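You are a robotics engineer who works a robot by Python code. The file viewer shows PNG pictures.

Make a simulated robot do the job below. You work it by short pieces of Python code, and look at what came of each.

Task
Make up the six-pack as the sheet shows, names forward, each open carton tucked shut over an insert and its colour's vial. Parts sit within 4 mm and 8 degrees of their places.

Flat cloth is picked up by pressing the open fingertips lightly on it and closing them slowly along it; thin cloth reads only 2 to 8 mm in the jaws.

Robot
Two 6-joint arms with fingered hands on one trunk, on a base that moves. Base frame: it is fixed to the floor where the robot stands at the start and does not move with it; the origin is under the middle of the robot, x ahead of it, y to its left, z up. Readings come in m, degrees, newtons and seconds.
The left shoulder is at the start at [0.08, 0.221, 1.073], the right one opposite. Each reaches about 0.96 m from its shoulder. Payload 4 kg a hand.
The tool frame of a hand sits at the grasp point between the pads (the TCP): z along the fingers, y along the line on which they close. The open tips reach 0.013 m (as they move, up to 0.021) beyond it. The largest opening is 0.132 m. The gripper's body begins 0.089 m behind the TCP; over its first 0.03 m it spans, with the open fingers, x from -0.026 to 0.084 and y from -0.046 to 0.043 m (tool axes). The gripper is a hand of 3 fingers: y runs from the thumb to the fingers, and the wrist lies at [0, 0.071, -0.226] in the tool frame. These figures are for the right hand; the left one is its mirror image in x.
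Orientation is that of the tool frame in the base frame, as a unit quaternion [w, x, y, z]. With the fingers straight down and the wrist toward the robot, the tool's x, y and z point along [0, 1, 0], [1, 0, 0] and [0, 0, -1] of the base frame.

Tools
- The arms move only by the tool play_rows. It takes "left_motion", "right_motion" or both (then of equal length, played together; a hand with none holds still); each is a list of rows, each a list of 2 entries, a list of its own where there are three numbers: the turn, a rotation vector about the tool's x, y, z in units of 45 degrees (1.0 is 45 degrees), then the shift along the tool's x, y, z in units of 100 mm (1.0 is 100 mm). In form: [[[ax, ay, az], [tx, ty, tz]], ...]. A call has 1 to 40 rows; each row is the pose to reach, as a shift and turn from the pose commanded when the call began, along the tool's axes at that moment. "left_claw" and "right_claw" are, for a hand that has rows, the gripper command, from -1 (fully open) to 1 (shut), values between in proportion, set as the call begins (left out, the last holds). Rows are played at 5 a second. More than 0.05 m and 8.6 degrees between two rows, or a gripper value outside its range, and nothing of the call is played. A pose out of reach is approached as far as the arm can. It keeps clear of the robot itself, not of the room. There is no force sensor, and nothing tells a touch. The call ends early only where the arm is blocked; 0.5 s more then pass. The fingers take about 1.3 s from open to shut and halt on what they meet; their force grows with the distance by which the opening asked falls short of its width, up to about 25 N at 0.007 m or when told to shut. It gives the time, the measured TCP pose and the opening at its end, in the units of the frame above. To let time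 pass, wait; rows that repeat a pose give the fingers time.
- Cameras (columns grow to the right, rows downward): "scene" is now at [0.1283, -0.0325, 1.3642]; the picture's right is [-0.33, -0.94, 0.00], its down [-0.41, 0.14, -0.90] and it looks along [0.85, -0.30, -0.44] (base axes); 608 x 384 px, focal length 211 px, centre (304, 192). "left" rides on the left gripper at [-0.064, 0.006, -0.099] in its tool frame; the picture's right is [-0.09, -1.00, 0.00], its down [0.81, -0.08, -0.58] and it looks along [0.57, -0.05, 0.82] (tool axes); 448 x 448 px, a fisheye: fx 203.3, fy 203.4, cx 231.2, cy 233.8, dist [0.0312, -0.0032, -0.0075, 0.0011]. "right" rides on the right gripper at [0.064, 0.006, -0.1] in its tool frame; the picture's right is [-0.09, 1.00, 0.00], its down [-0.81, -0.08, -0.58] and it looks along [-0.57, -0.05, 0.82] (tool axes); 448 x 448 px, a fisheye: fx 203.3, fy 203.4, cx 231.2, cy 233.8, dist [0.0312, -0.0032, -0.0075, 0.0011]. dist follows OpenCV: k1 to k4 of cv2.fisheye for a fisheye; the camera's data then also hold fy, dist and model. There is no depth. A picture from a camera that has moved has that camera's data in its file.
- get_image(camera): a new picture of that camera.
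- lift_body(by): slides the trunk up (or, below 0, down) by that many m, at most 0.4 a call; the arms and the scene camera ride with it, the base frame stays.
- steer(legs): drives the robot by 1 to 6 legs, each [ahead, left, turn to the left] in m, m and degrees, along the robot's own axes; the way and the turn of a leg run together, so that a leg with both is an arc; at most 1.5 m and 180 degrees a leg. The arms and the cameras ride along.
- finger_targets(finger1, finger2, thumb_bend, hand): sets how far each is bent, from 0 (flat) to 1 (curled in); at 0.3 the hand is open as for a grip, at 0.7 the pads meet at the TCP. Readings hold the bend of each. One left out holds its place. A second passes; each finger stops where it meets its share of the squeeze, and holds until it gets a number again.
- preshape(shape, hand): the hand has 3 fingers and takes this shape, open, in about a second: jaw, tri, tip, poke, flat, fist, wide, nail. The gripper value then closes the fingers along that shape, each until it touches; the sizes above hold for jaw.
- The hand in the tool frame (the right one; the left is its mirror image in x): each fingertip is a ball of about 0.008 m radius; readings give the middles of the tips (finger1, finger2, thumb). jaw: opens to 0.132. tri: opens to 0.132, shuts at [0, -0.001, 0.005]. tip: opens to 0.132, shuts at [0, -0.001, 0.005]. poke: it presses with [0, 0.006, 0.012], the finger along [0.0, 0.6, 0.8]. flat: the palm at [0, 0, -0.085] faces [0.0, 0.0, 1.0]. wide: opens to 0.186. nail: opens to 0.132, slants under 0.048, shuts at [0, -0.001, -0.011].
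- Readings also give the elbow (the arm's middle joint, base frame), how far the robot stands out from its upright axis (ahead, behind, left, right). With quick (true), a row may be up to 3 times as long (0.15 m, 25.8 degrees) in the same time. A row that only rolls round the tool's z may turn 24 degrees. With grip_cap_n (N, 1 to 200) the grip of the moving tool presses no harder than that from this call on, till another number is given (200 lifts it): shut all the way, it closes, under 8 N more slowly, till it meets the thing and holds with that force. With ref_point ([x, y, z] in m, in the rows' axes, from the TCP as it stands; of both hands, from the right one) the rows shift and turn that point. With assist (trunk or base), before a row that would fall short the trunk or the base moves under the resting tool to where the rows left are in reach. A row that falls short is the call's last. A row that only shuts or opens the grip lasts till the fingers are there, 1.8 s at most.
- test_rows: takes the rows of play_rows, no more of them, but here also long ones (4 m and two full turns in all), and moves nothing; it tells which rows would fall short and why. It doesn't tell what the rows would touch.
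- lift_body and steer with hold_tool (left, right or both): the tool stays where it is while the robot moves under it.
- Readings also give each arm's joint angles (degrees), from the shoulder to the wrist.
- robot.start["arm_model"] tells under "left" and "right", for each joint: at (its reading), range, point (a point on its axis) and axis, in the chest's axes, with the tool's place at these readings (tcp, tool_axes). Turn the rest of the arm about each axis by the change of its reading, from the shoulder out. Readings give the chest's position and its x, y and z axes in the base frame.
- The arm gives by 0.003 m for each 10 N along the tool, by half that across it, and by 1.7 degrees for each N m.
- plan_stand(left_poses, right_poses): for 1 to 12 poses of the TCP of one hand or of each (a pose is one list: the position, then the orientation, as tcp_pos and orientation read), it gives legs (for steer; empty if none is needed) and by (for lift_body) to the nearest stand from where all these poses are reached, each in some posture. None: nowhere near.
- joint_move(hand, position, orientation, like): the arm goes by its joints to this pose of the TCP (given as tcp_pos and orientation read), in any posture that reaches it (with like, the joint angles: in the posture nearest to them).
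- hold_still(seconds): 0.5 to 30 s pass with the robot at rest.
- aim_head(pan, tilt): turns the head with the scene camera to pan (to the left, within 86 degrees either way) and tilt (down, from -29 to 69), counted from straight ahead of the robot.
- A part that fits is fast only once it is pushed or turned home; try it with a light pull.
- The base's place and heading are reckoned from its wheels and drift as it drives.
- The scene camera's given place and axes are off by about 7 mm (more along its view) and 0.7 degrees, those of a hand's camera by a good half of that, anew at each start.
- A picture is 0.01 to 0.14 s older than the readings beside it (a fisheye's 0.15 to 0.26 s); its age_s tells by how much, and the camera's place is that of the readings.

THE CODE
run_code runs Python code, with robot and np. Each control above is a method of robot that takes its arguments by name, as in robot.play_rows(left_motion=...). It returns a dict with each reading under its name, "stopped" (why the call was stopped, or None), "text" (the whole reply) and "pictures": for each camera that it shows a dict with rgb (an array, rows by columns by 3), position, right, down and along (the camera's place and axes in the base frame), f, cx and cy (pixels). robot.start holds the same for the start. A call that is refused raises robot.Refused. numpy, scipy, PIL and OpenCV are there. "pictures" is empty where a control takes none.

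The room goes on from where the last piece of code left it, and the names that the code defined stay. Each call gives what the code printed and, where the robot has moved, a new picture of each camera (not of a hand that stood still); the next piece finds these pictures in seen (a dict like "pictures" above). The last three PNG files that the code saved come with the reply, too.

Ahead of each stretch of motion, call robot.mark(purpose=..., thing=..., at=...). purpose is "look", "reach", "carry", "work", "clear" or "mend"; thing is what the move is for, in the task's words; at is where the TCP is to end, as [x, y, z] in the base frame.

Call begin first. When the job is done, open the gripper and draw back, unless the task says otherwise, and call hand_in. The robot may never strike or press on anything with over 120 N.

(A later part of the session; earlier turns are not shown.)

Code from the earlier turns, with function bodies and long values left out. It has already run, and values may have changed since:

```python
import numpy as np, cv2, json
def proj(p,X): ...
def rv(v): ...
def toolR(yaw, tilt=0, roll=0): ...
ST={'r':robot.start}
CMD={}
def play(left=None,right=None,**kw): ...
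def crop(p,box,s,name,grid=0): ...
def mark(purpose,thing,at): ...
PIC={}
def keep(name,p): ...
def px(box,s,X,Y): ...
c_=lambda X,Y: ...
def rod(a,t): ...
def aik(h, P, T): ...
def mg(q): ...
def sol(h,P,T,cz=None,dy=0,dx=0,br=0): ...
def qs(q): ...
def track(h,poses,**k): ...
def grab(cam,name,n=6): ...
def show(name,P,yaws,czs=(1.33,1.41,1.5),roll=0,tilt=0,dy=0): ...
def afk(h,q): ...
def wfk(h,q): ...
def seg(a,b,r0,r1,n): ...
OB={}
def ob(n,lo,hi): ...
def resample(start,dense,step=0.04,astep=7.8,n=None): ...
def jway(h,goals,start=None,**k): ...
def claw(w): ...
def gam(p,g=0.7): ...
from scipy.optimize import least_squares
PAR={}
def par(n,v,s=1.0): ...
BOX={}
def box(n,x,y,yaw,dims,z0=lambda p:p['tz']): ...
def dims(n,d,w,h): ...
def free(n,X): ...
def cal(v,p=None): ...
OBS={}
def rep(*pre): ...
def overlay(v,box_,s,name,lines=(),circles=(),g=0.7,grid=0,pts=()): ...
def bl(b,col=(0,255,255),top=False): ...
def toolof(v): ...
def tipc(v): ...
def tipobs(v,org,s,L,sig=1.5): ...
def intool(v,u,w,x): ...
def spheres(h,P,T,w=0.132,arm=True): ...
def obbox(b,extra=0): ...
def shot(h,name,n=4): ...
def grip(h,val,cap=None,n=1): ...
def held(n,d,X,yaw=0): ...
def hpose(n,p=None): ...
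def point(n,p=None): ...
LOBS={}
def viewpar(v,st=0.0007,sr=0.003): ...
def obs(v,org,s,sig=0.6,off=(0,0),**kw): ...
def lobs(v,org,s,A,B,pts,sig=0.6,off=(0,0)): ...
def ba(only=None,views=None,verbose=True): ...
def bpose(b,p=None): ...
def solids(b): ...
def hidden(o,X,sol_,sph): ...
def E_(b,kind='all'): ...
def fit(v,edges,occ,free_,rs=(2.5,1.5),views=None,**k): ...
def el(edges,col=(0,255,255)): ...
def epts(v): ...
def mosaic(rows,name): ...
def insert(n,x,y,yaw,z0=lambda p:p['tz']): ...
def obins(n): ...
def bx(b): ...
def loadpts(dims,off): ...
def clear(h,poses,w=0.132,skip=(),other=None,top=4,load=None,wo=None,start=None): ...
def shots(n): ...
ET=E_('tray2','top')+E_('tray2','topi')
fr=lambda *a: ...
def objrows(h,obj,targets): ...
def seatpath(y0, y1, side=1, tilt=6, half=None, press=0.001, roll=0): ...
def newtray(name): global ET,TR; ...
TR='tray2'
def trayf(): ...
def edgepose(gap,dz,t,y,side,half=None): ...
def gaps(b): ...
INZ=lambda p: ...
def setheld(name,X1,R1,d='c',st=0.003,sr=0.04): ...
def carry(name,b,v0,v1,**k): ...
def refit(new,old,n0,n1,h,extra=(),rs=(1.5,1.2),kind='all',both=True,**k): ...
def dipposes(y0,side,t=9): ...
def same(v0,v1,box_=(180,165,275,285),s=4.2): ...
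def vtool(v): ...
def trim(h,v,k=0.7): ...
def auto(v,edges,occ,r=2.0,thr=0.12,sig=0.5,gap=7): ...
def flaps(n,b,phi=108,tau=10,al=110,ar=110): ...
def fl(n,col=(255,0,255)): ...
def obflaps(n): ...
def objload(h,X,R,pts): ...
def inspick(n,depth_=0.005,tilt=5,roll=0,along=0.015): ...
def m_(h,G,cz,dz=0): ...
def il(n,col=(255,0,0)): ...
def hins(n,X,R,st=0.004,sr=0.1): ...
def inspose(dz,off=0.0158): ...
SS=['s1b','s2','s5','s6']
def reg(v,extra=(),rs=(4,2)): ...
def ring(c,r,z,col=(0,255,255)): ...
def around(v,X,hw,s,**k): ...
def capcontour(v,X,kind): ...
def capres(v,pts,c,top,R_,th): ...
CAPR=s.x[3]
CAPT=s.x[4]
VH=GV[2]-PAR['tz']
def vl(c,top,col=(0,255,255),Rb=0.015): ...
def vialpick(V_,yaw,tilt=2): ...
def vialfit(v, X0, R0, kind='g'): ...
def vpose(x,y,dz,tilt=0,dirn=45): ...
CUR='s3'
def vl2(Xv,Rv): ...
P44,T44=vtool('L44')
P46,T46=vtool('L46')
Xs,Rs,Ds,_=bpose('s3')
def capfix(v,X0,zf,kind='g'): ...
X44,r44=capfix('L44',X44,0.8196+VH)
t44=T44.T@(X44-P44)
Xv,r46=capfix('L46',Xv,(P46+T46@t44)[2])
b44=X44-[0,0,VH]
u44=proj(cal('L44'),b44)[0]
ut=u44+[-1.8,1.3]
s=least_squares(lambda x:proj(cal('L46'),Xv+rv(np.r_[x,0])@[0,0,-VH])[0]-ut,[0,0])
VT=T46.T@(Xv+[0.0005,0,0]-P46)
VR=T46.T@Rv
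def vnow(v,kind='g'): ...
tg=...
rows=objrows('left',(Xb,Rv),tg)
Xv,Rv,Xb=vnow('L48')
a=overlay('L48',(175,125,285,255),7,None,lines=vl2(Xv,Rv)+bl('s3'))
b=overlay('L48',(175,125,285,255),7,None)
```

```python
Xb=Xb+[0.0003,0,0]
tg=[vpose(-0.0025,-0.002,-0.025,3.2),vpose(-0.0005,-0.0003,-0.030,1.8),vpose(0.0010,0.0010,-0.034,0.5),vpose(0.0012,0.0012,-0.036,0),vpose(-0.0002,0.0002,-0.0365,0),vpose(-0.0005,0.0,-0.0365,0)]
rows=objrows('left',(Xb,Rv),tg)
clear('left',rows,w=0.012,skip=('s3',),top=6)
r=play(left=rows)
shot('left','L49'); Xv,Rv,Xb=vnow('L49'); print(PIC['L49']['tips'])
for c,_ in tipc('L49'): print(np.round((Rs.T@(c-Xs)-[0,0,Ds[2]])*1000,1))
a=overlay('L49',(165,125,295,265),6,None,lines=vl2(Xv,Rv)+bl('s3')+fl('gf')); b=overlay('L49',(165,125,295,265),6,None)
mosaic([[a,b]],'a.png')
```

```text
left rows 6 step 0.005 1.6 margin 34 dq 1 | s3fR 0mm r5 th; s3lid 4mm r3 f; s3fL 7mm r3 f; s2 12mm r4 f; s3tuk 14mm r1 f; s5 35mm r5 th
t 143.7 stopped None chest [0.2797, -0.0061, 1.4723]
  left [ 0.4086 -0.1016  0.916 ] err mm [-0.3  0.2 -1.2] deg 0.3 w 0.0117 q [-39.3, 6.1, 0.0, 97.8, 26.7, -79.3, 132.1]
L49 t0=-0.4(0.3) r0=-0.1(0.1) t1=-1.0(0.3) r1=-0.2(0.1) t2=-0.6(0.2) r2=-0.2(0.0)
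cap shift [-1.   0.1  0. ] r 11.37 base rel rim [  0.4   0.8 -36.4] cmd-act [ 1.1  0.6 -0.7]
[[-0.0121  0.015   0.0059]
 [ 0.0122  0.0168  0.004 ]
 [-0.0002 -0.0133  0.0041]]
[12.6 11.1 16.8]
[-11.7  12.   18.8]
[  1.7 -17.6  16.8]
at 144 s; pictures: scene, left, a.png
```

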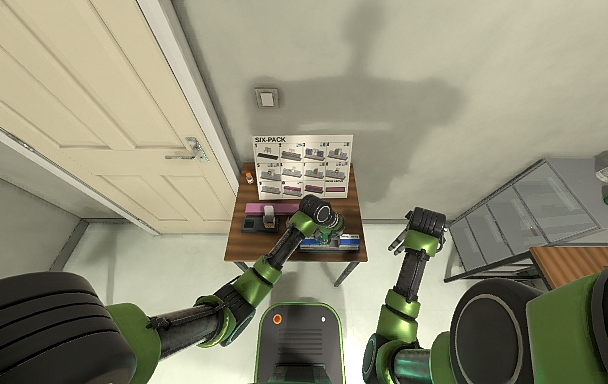

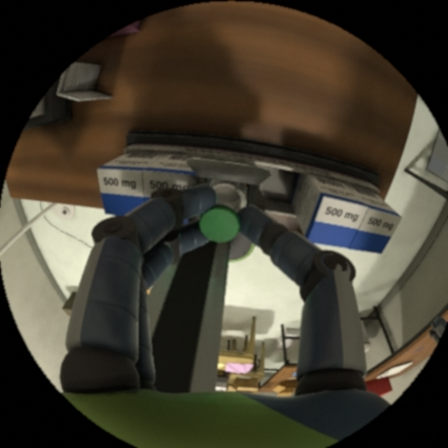

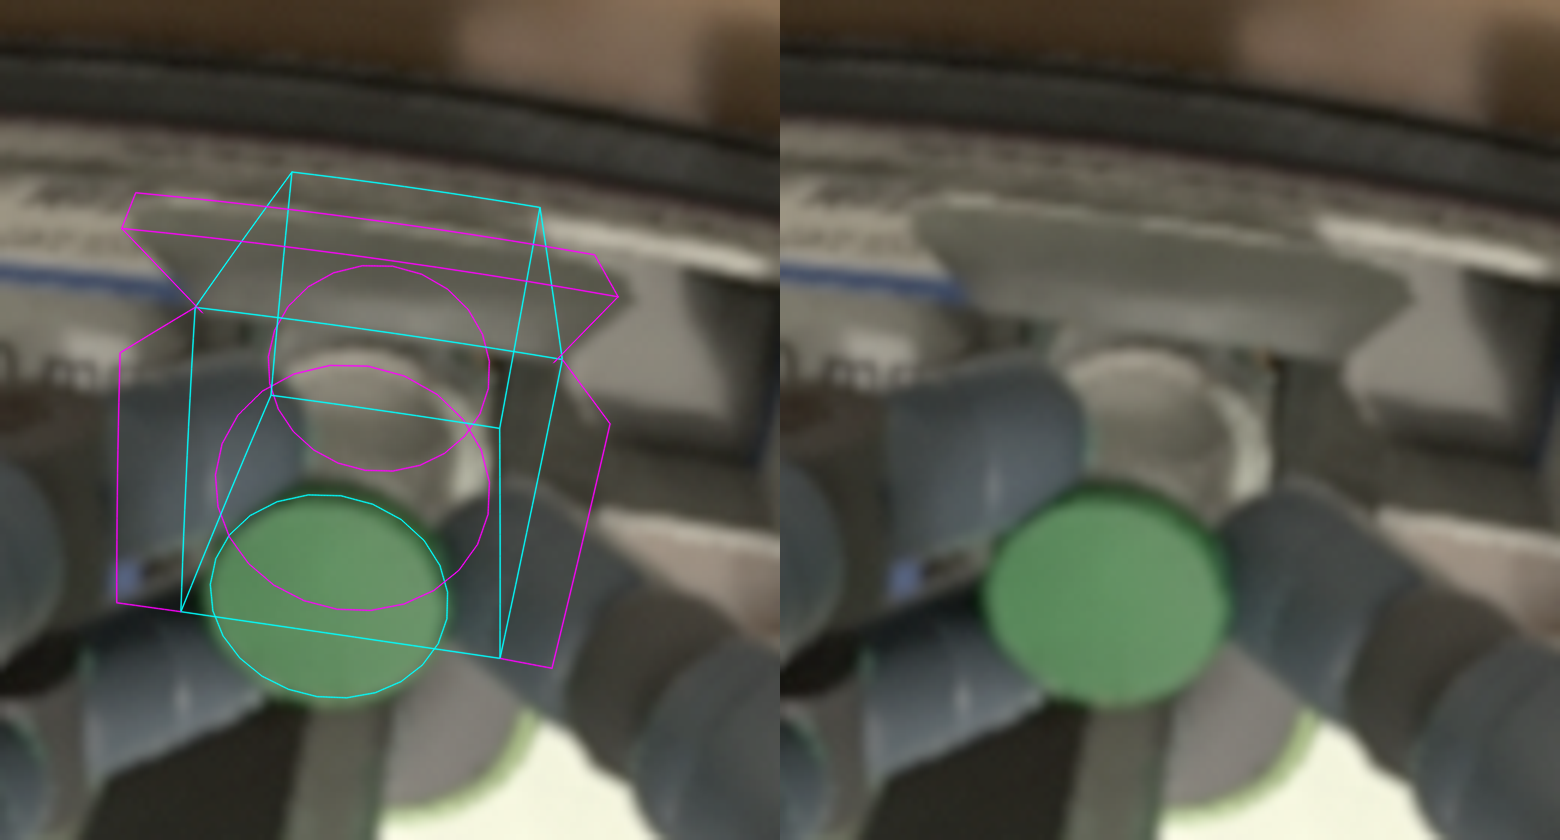

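```python
P,T=CMD['left']
rows=[(P+[-0.0005,0.001,0.001],T),(P+[-0.001,0.002,0.003],T),(P+[-0.0015,0.003,0.005],T)]
mark('clear','green vial',rows[-1][0])
r=play(left=rows,left_claw=claw(0.026))
shot('left','L50'); reg('L50'); print(PIC['L50']['tips'])
def rel(X,b=None):
    Xs,Rs,Ds,_=bpose(b or CUR); return np.round(((np.array(X)-Xs)@Rs-[0,0,Ds[2]])*1000,1)
def vtips(v): P,T=vtool(v); return np.array([P+T@t for t in PIC[v]['tips']])
print(rel(vtips('L50')))
Xt=Xs+[-0.0005,0,0.0008+VH]
a=overlay('L50',(165,125,295,265),6,None,lines=vl2(Xt,np.eye(3))[:24]+bl('s3')+fl('gf')); b=overlay('L50',(165,125,295,265),6,None)
mosaic([[a,b]],'a.png')
```

```text
t 144.9 stopped None chest [0.2796, -0.0061, 1.4723]
  left [ 0.4062 -0.0997  0.9204] err mm [-1.2 -0.8 -1.8] deg 0.3 w 0.0279 q [-39.2, 5.6, 0.0, 99.1, 26.7, -80.1, 132.4]
L50 t0=-0.2(0.3) r0=0.4(0.1) t1=0.2(0.3) r1=0.2(0.1) t2=0.6(0.2) r2=-0.4(0.1)
[[-0.0118  0.0212  0.0056]
 [ 0.0117  0.022   0.0045]
 [-0.0004 -0.0213  0.0038]]
[[  9.2  20.1  21.8]
 [-14.3  19.8  22.8]
 [ -0.3 -22.9  20.7]]
at 145 s; pictures: scene, left, a.png
```

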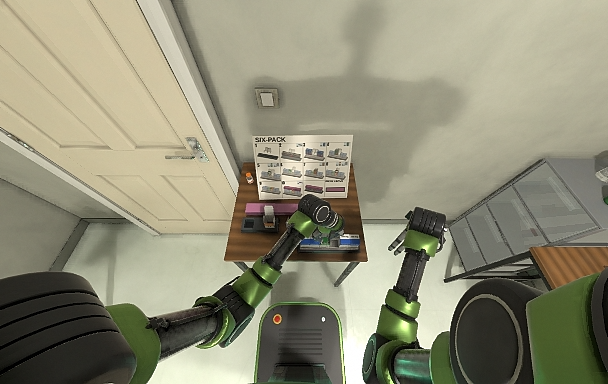

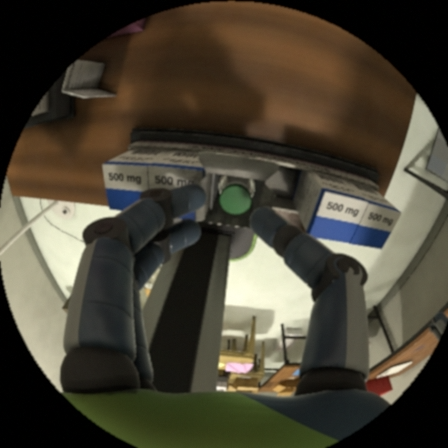

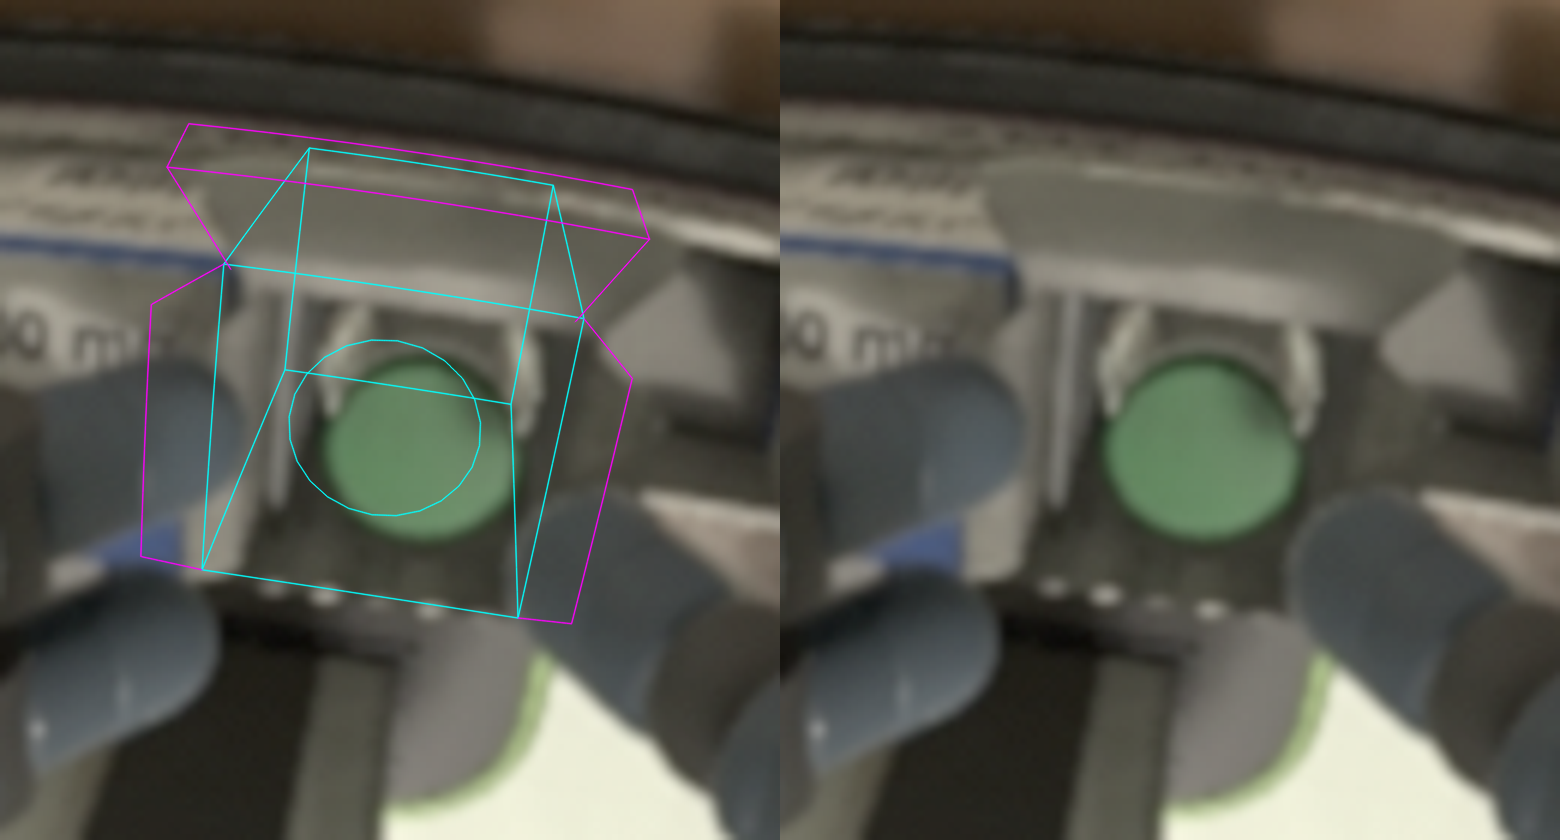

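```python
L=[e for b in SS for e in bl(b)]+el(ET)
overlay('L50',(90,110,410,260),5,'a.png',lines=L+bl('s3'),g=0.6)
crop(gam(PIC['L50'],0.55),(185,140,295,245),11,'b.png',grid=10)
```

```text
at 145 s; pictures: a.png, b.png
```

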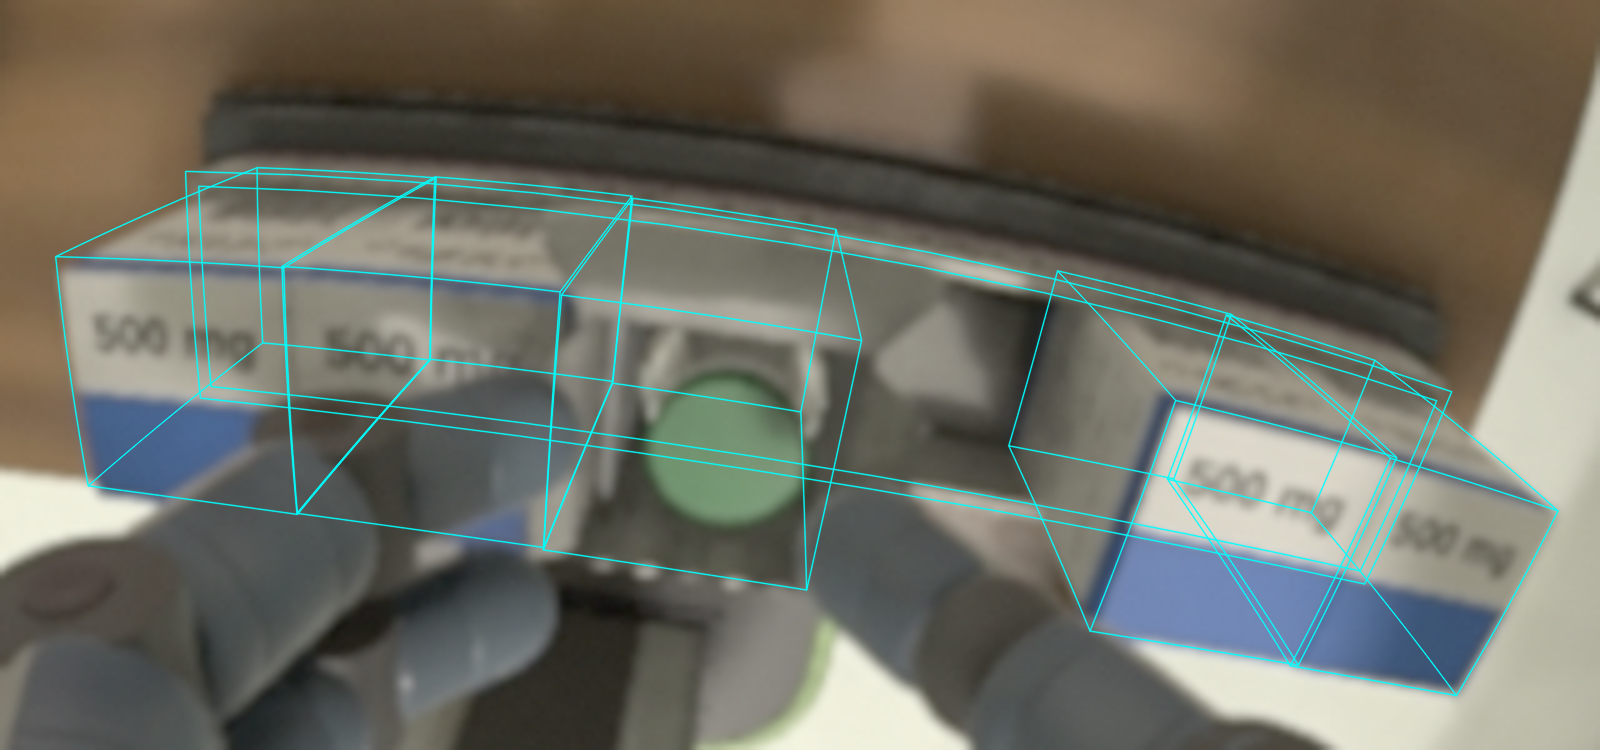

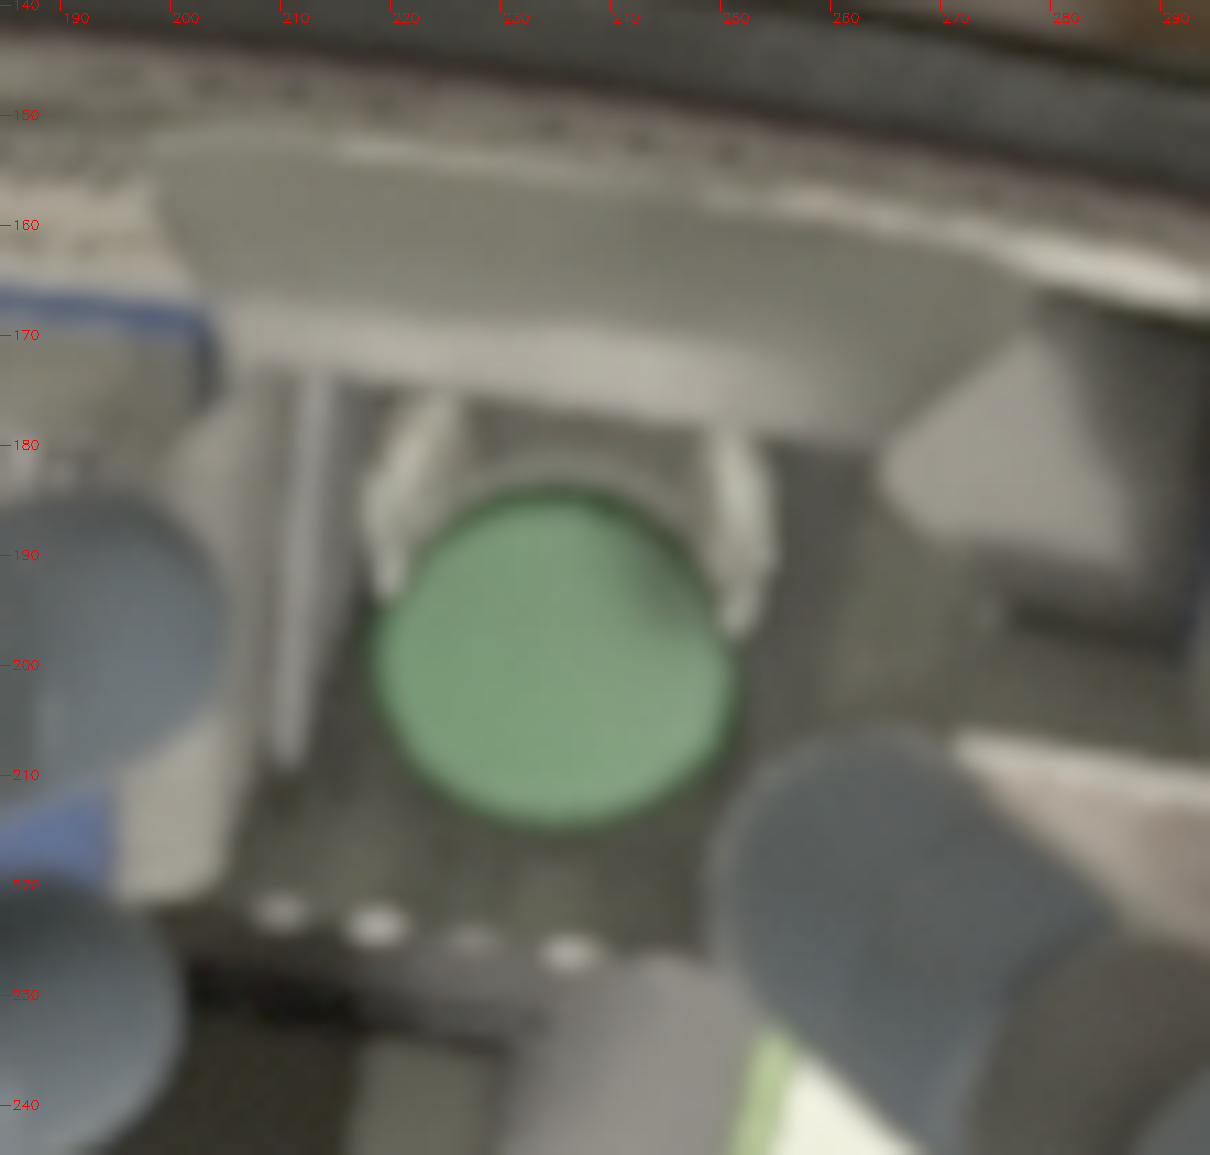

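```python
print(list(BOX)); print(ET)
rep('s1b','s2','s3','s5','s6','tray3')
def reset(v):
    LOBS[v]=[]; OBS[v]={}
    for k in range(3): PAR[f'{v}.t{k}']=0.; PAR[f'{v}.r{k}']=0.
for k in range(3):
    PAR[f'L50.t{k}']=PAR[f'L49.t{k}']; PAR[f'L50.r{k}']=PAR[f'L49.r{k}']
L=[e for b in SS for e in bl(b)]+el(ET)+el(E_('table','top'))
a=overlay('L50',(90,110,410,260),5,None,lines=L+bl('s3'),g=0.6)
b=overlay('L49',(90,110,410,260),5,None,lines=L+bl('s3'),g=0.6)
mosaic([[a],[b]],'a.png')
```

```text
['table', 'tray', 'nest', 'lid', 'b1', 'b2', 'b3', 'b4', 'orange', 'green', 'tray2', 'tray3', 's1', 's2', 's1b', 's6', 's5', 's3']
[('tray3.FLT', 'tray3.FRT'), ('tray3.FRT', 'tray3.BRT'), ('tray3.BRT', 'tray3.BLT'), ('tray3.BLT', 'tray3.FLT'), ('tray3.FLTi', 'tray3.FRTi'), ('tray3.FRTi', 'tray3.BRTi'), ('tray3.BRTi', 'tray3.BLTi'), ('tray3.BLTi', 'tray3.FLTi')]
s1b x=407.9(0.2) y=-21.3(0.4) a=0.1(0.7)
s2 x=408.3(0.2) y=-59.3(0.3) a=0.4(0.4)
s3 x=408.0(0.2) y=-97.5(0.2) a=0.0(0.3)
s5 x=408.9(0.1) y=-179.1(0.2) a=0.3(0.4)
s6 x=408.6(0.2) y=-216.0(0.3) a=-0.2(0.5)
tray3 x=408.4(0.2) y=-119.3(0.2) a=0.1(0.1)
at 145 s; pictures: a.png
```

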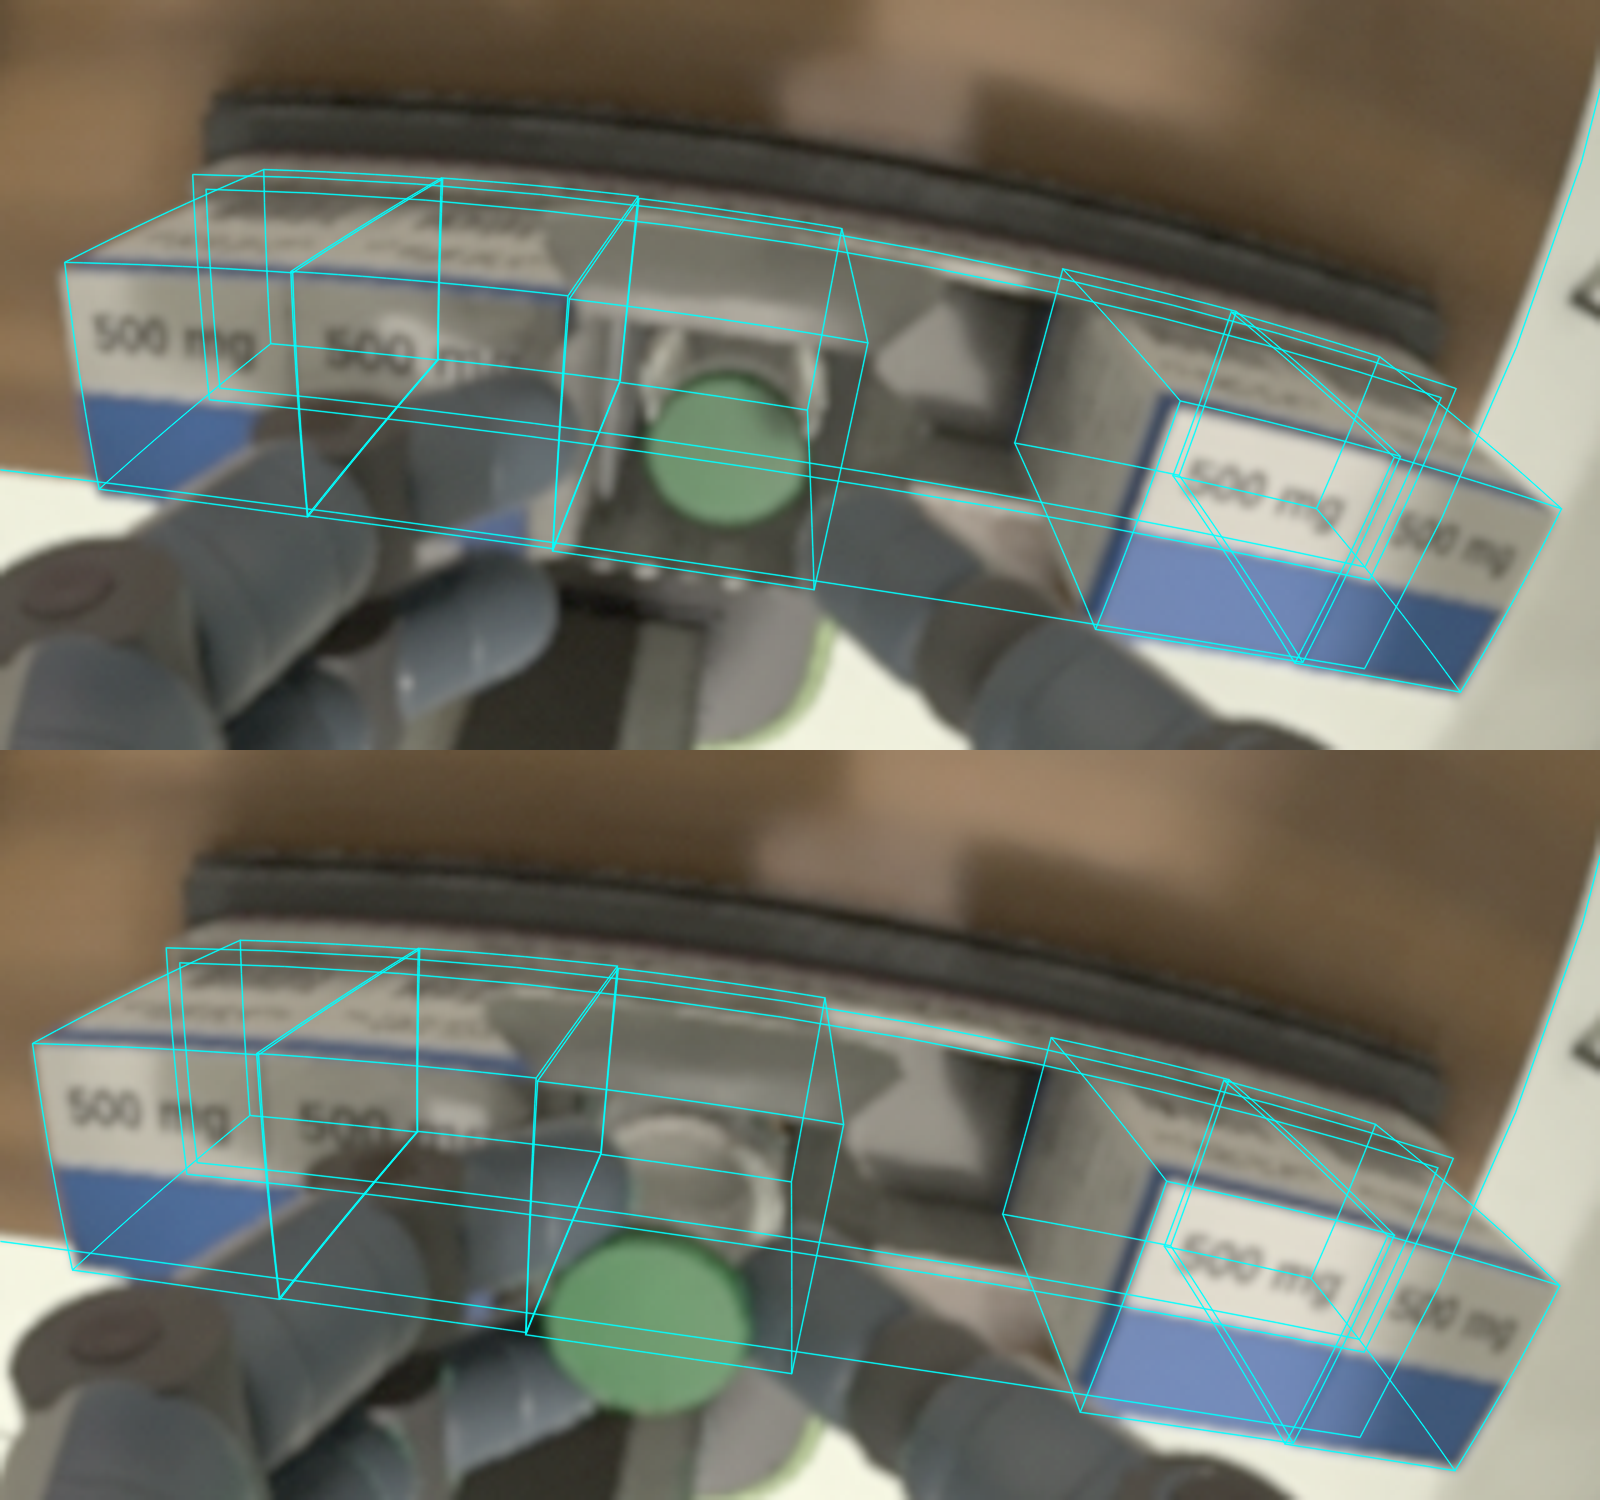

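```python
def newbox(new,old):
    BOX[new]=BOX[old]
    for k in 'xya': par(f'{new}.{k}',PAR[f'{old}.{k}'],0.003 if k!='a' else 0.02)
def reg(v,extra=(),rs=(3,2),init=None):
    viewpar(v)
    if init:
        for k in range(3): PAR[f'{v}.t{k}']=PAR[f'{init}.t{k}']; PAR[f'{v}.r{k}']=PAR[f'{init}.r{k}']
    for r_ in rs:
        auto(v,E_('table','top')+ET+[e for b in SS for e in E_(b,'tv')]+[e for b in extra for e in E_(b)],[TR,CUR]+SS+list(extra),r=r_); ba(only=fr(),views=[v],verbose=False)
    rep(v)
reg('L50',init='L49',rs=(2,2))
newbox('s3b','s3'); CUR='s3b'; PAR['s3b.y']-=0.0017
flaps('gg','s3b',118.5,0,120,116)
o=(185,140)
lobs('L50',o,11,'s3b.FLT','s3b.FRT',[(280,915),(378,930),(470,941),(568,955)])
lobs('L50',o,11,'s3b.BLTi','s3b.BRTi',[(300,368),(500,392),(700,420),(850,443)],sig=1)
lobs('L50',o,11,'s3b.FLTi','s3b.BLTi',[(240,800),(228,870)],sig=1)
lobs('L50',o,11,'gg.hinL','gg.lidL',[(190,275),(165,225)])
lobs('L50',o,11,'gg.hinR','gg.lidR',[(925,415),(990,355)])
ba(only=lambda n:n in('s3b.x','s3b.y','s3b.a','gg.aphi'),views=['L50']); rep('s3b','gg')
Xs,Rs,Ds,_=bpose(CUR)
Xt,rr=capfix('L50',Xs+[-0.002,-0.002,0.0008+VH],Xs[2]+0.0008+VH); print('cap',rel(Xt),rr); print(rel(vtips('L50')))
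overlay('L50',(185,140,295,245),11,'b.png',lines=vl2(Xt,np.eye(3))+bl('s3b')+fl('gg'),g=0.55)
```

```text
L50 t0=-1.3(0.3) r0=0.3(0.1) t1=-0.1(0.3) r1=0.3(0.1) t2=-0.8(0.2) r2=-0.4(0.1)
L50 rms 0.59 {'tray3.BRTi-tray3.BLTi#29': [1.6, 0.0], 'tray3.BRTi-tray3.BLTi#37': [2.3, 0.0], 'tray3.BRTi-tray3.BLTi#38': [2.1, 0.0], 's1b.BLT-s1b.BLB#56': [1.4, 0.0], 's2.FRT-s2.BRT#59': [2.1, 0.0], 's2.BRT-s2.BLT#60': [1.6, 0.0], 's2.BRT-s2.BLT#61': [1.5, 0.0], 's2.BRT-s2.BLT#62': [1.5, 0.0], 's2.BRT-s2.BLT#64': [1.4, 0.0], 's2.BRT-s2.BLT#65': [1.6, 0.0], 's5.FRT-s5.BRT#76': [-1.8, 0.0], 's5.FLT-s5.FLB#92': [-2.0, 0.0], 's5.BRT-s5.BRB#97': [2.1, 0.0], 's6.BRT-s6.BLT#108': [2.2, 0.0]}
s3b x=407.2(0.2) y=-100.2(0.4) a=1.4(0.5)
gg aphi=117.1(0.6) atau=0.0(0.0) aL=120.0(0.0) aR=116.0(0.0)
cap [-2.4 -1.  -6.6] 0.01137844335862266
[[ 11.3  23.5  22.9]
 [-12.2  23.7  23.9]
 [  0.8 -19.3  21.8]]
at 145 s; pictures: b.png
```

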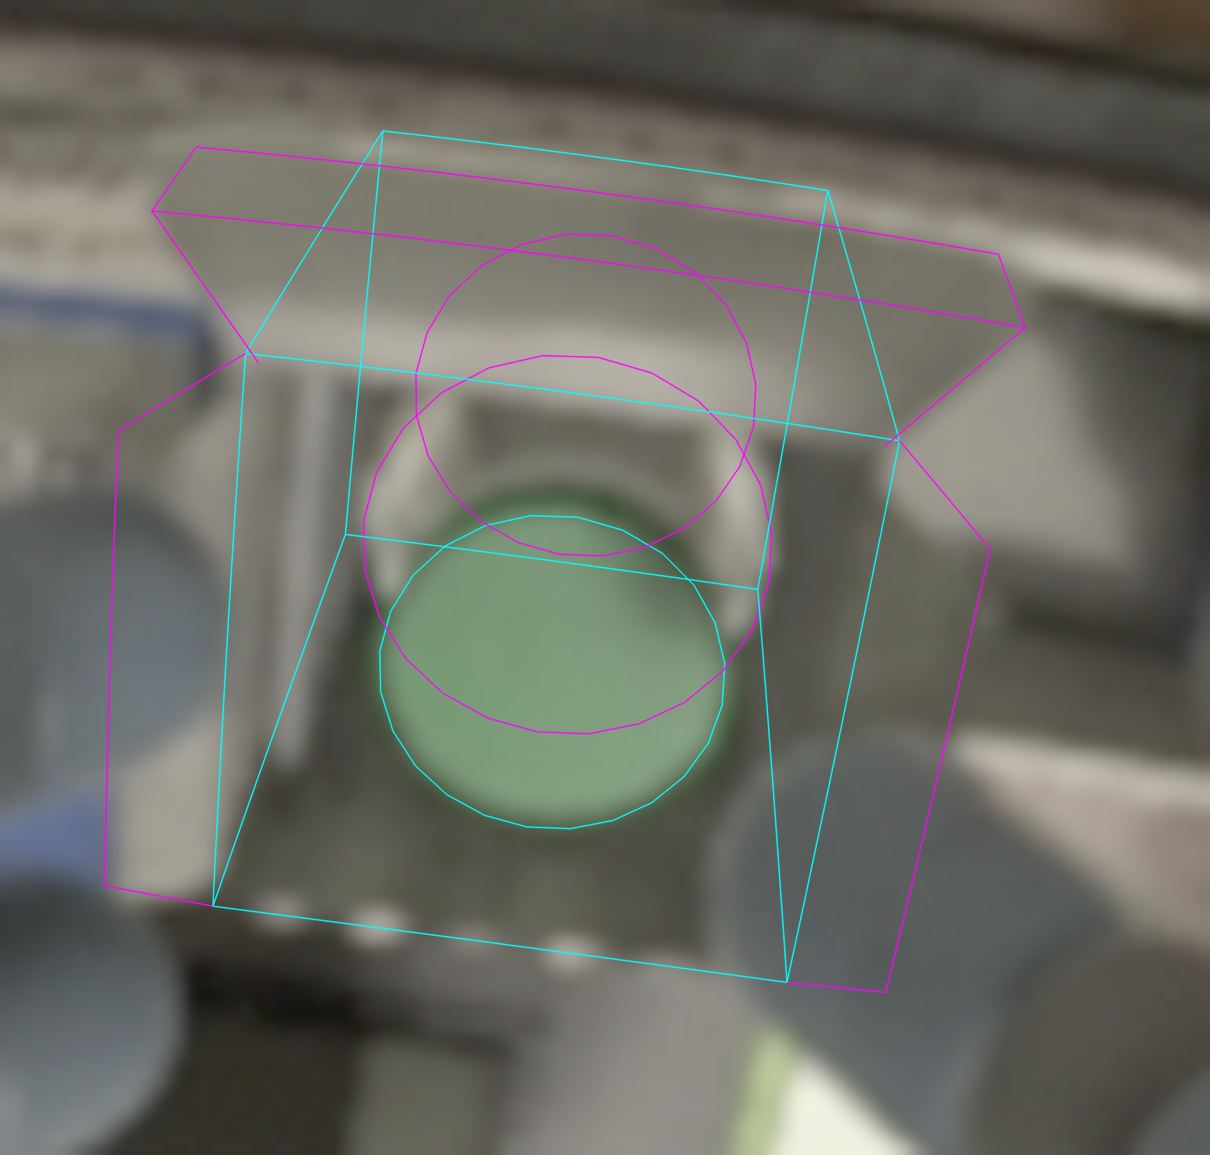

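```python
trim('left','L50',0.7)
def rimP(x,y,z,b=None):
    Xs,Rs,Ds,_=bpose(b or CUR); return Xs+np.array([x,y,Ds[2]+z])
Tf=toolR(90,-1)
fp=lambda h,x=-0.001,y=0.0003:(rimP(x,y,h+0.0045),Tf)
obflaps('gg')
for k in ['s3','s3lid','s3tuk','s3fL','s3fR']: OB.pop(k,None)
rows=[fp(0.0225),fp(0.019),fp(0.013),fp(0.010)]
clear('left',rows,w=0.058,top=6)
mark('reach','side flaps of the green carton',rows[-1][0])
r=play(left=rows,left_claw=claw(0.058))
shot('left','L51'); reg('L51',init='L49'); print(rel(vtips('L51')))
overlay('L51',(140,130,330,265),7,'b.png',lines=bl('s3b')+fl('gg'),g=0.55,circles=tipc('L51'))
```

```text
trim left [-0.3  0.3 -0.4] [-0.19 -0.08  0.44]
left rows 4 step 0.006 5.5 margin 37 dq 1 | s2 1mm r3 f; s3bfL 4mm r3 f; s3bfR 4mm r3 th; s3b 12mm r3 f; s3blid 13mm r3 f; s1b 14mm r3 f
t 146.1 stopped None chest [0.2796, -0.006, 1.4724]
  left [ 0.4071 -0.1     0.9105] err mm [ 0.9 -0.   1.2] deg 0.5 w 0.0577 q [-37.1, 4.1, 0.0, 98.2, 32.4, -77.4, 126.8]
L51 t0=-1.3(0.3) r0=-0.1(0.1) t1=-1.5(0.3) r1=-0.1(0.1) t2=-1.3(0.2) r2=-0.1(0.0)
[[ 12.4  38.3  11. ]
 [-11.   38.8  11.1]
 [ -1.  -36.   12.9]]
at 146 s; pictures: scene, left, b.png
```

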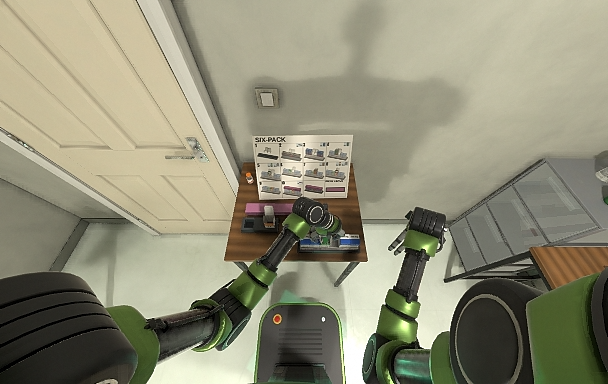

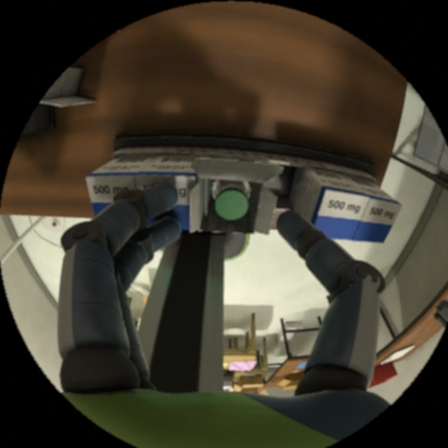

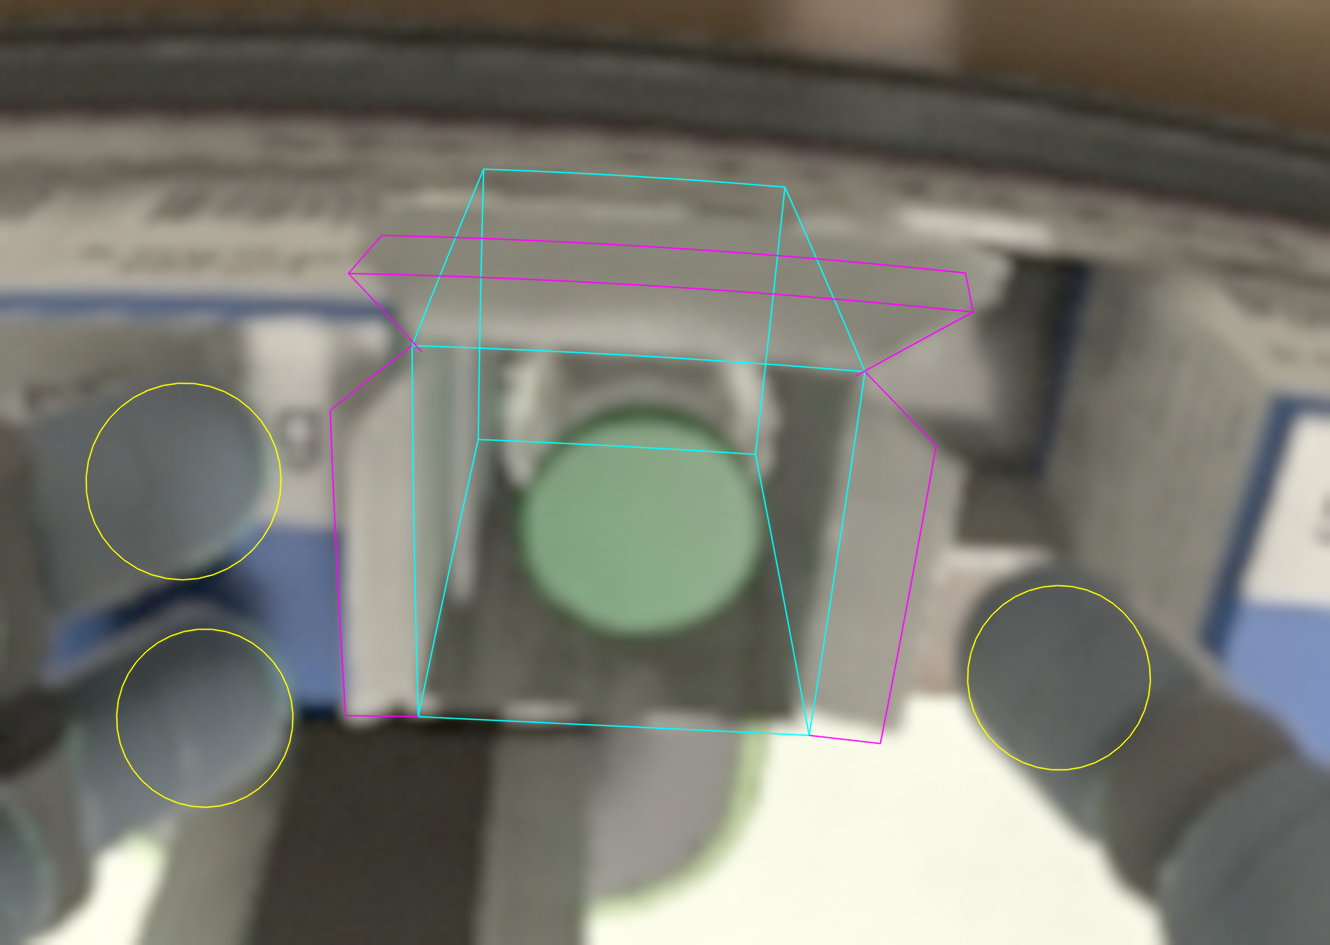

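```python
trim('left','L51',0.7)
def fp(h,tilt=-1,x=-0.001,y=0.0): return (rimP(x,y,h+0.0045),toolR(90,tilt))
mark('work','side flaps of the green carton',fp(0.007)[0])
r=play(left=[fp(0.0085,1.5,y=-0.0005)])
rows=[fp(0.0092,1),fp(0.0098,0),fp(0.0096,-1),fp(0.009,-1),fp(0.007,-1)]
r=play(left=rows,left_claw=claw(0.003),grip_cap_n=10)
shot('left','L52'); reg('L52',init='L51'); print(rel(vtips('L52')))
overlay('L52',(140,130,330,265),7,'b.png',lines=bl('s3b')[:4],g=0.55)
```

```text
trim left [1.1 0.7 1.8] [ 0.35  0.28 -0.19]
t 146.7 stopped None chest [0.2795, -0.006, 1.4724]
  left [ 0.4063 -0.102   0.91  ] err mm [ 0.1 -1.2  2.2] deg 0.5 w 0.0584 q [-38.5, 4.9, 0.0, 97.5, 29.7, -77.8, 128.2]
t 148.3 stopped None chest [0.2778, -0.006, 1.4709]
  left [ 0.4053 -0.1024  0.9093] err mm [-0.9 -2.2  3. ] deg 0.6 w 0.0256 q [-37.3, 4.0, 0.0, 98.1, 32.3, -76.8, 126.5]
L52 t0=-0.5(0.3) r0=-0.1(0.1) t1=-1.8(0.3) r1=-0.1(0.1) t2=-0.8(0.1) r2=-0.3(0.0)
[[ 11.4  16.   10.4]
 [-11.7  20.2  11.5]
 [ -2.1 -21.7  11.3]]
at 149 s; pictures: scene, left, b.png
```

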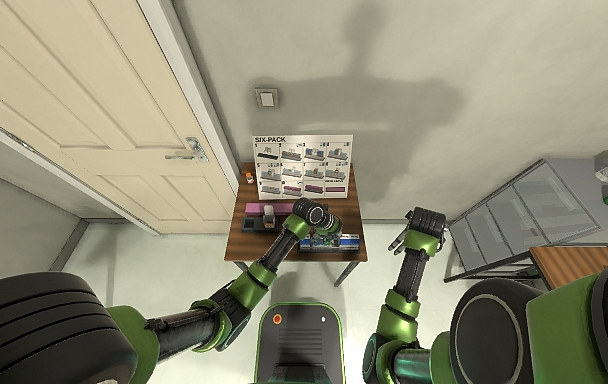

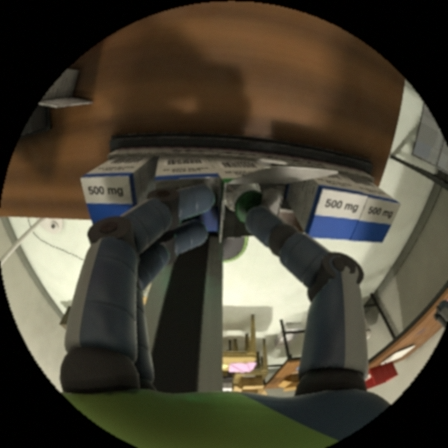

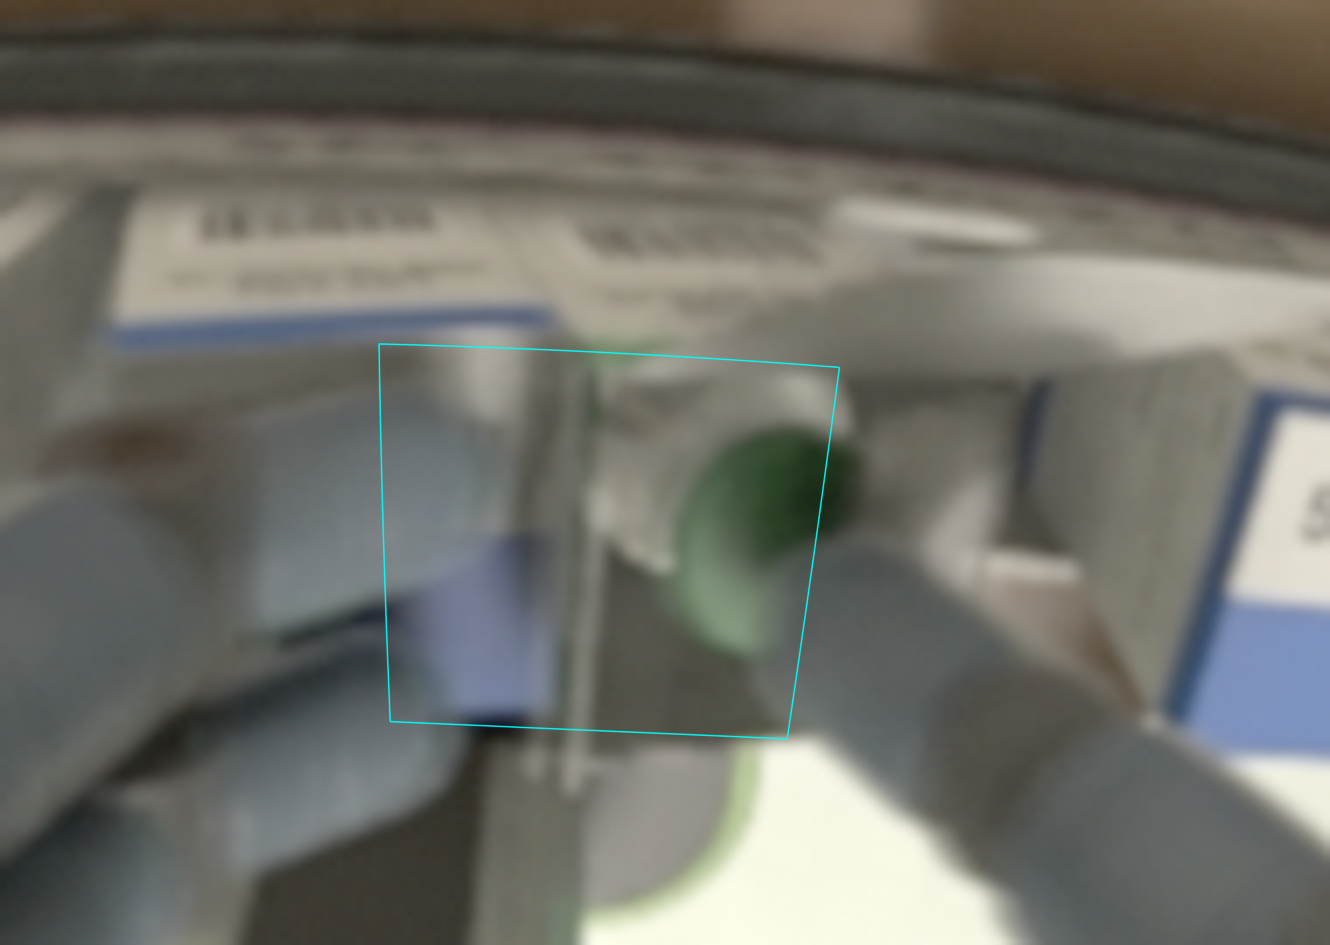

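```python
print(ST['r']['text'][:1500])
shot('left','L53'); grab('scene','S53',n=6); reg('L53',init='L51')
r=robot.get_image(camera='left'); print({k:r[k] for k in r if k.startswith('left_') })
overlay('L53',(70,130,400,275),4.8,'a.png',lines=[e for b in SS for e in bl(b)[:4]]+bl('s3b')[:4],g=0.55)
crop(gam(PIC['L53'],0.55),(140,130,340,265),8,'b.png',grid=10)
crop(gam(PIC['S53'],0.7),(285,205,375,265),14,'c.png')
```

```text
time: 148.3
left_tcp_pos: [0.6185, -0.2431, 0.9093]
left_orientation: [0.001, 0.186, 0.983, -0.006]
left_width: 0.0256
left_shape: jaw
left_bend: [0.64, 0.63, 0.63]
left_fingertips: [[-0.0116, 0.0178, 0.0039], [0.0116, 0.0213, 0.0026], [0.0008, -0.0203, 0.0035]]
left_joint angles: [-37.3, 4.0, 0.0, 98.1, 32.3, -76.8, 126.5]
left_elbow: [0.4618, 0.1171, 1.1008]
right_tcp_pos: [0.508, -0.5062, 0.9574]
right_orientation: [0.002, -0.209, 0.978, 0.0]
right_width: 0.1308
right_shape: tip
right_bend: [0.3, 0.3, 0.31]
right_fingertips: [[0.0124, 0.074, 0.0046], [-0.0118, 0.0735, 0.0045], [-0.0006, -0.0752, 0.0034]]
right_joint angles: [23.3, -12.5, 0.0, 123.5, -14.1, -73.6, -159.0]
right_elbow: [0.2412, -0.2086, 1.098]
left joints allow a turn about the tool's z of: [60.0, -40.0]
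trunk travel left (down, up): [-0.723, 0.117]
robot x, y, heading: [0.2772, -0.002, -21.1]
stands out: [0.493, 0.29, 0.32, 0.452]
chest position: [0.2778, -0.006, 1.4709]
chest axes: [[0.9334, -0.3588, -0.0008], [0.3588, 0.9334, 0.0006], [0.0005, -0.0009, 1.0]]
head pan, tilt: [-0.1, 57.9]
L53 t0=-0.3(0.3) r0=-0.0(0.1) t1=-1.8(0.3) r1=-0.1(0.1) t2=0.5(0.1) r2=-0.1(0.0)
{}
at 149 s; pictures: a.png, b.png, c.png
```

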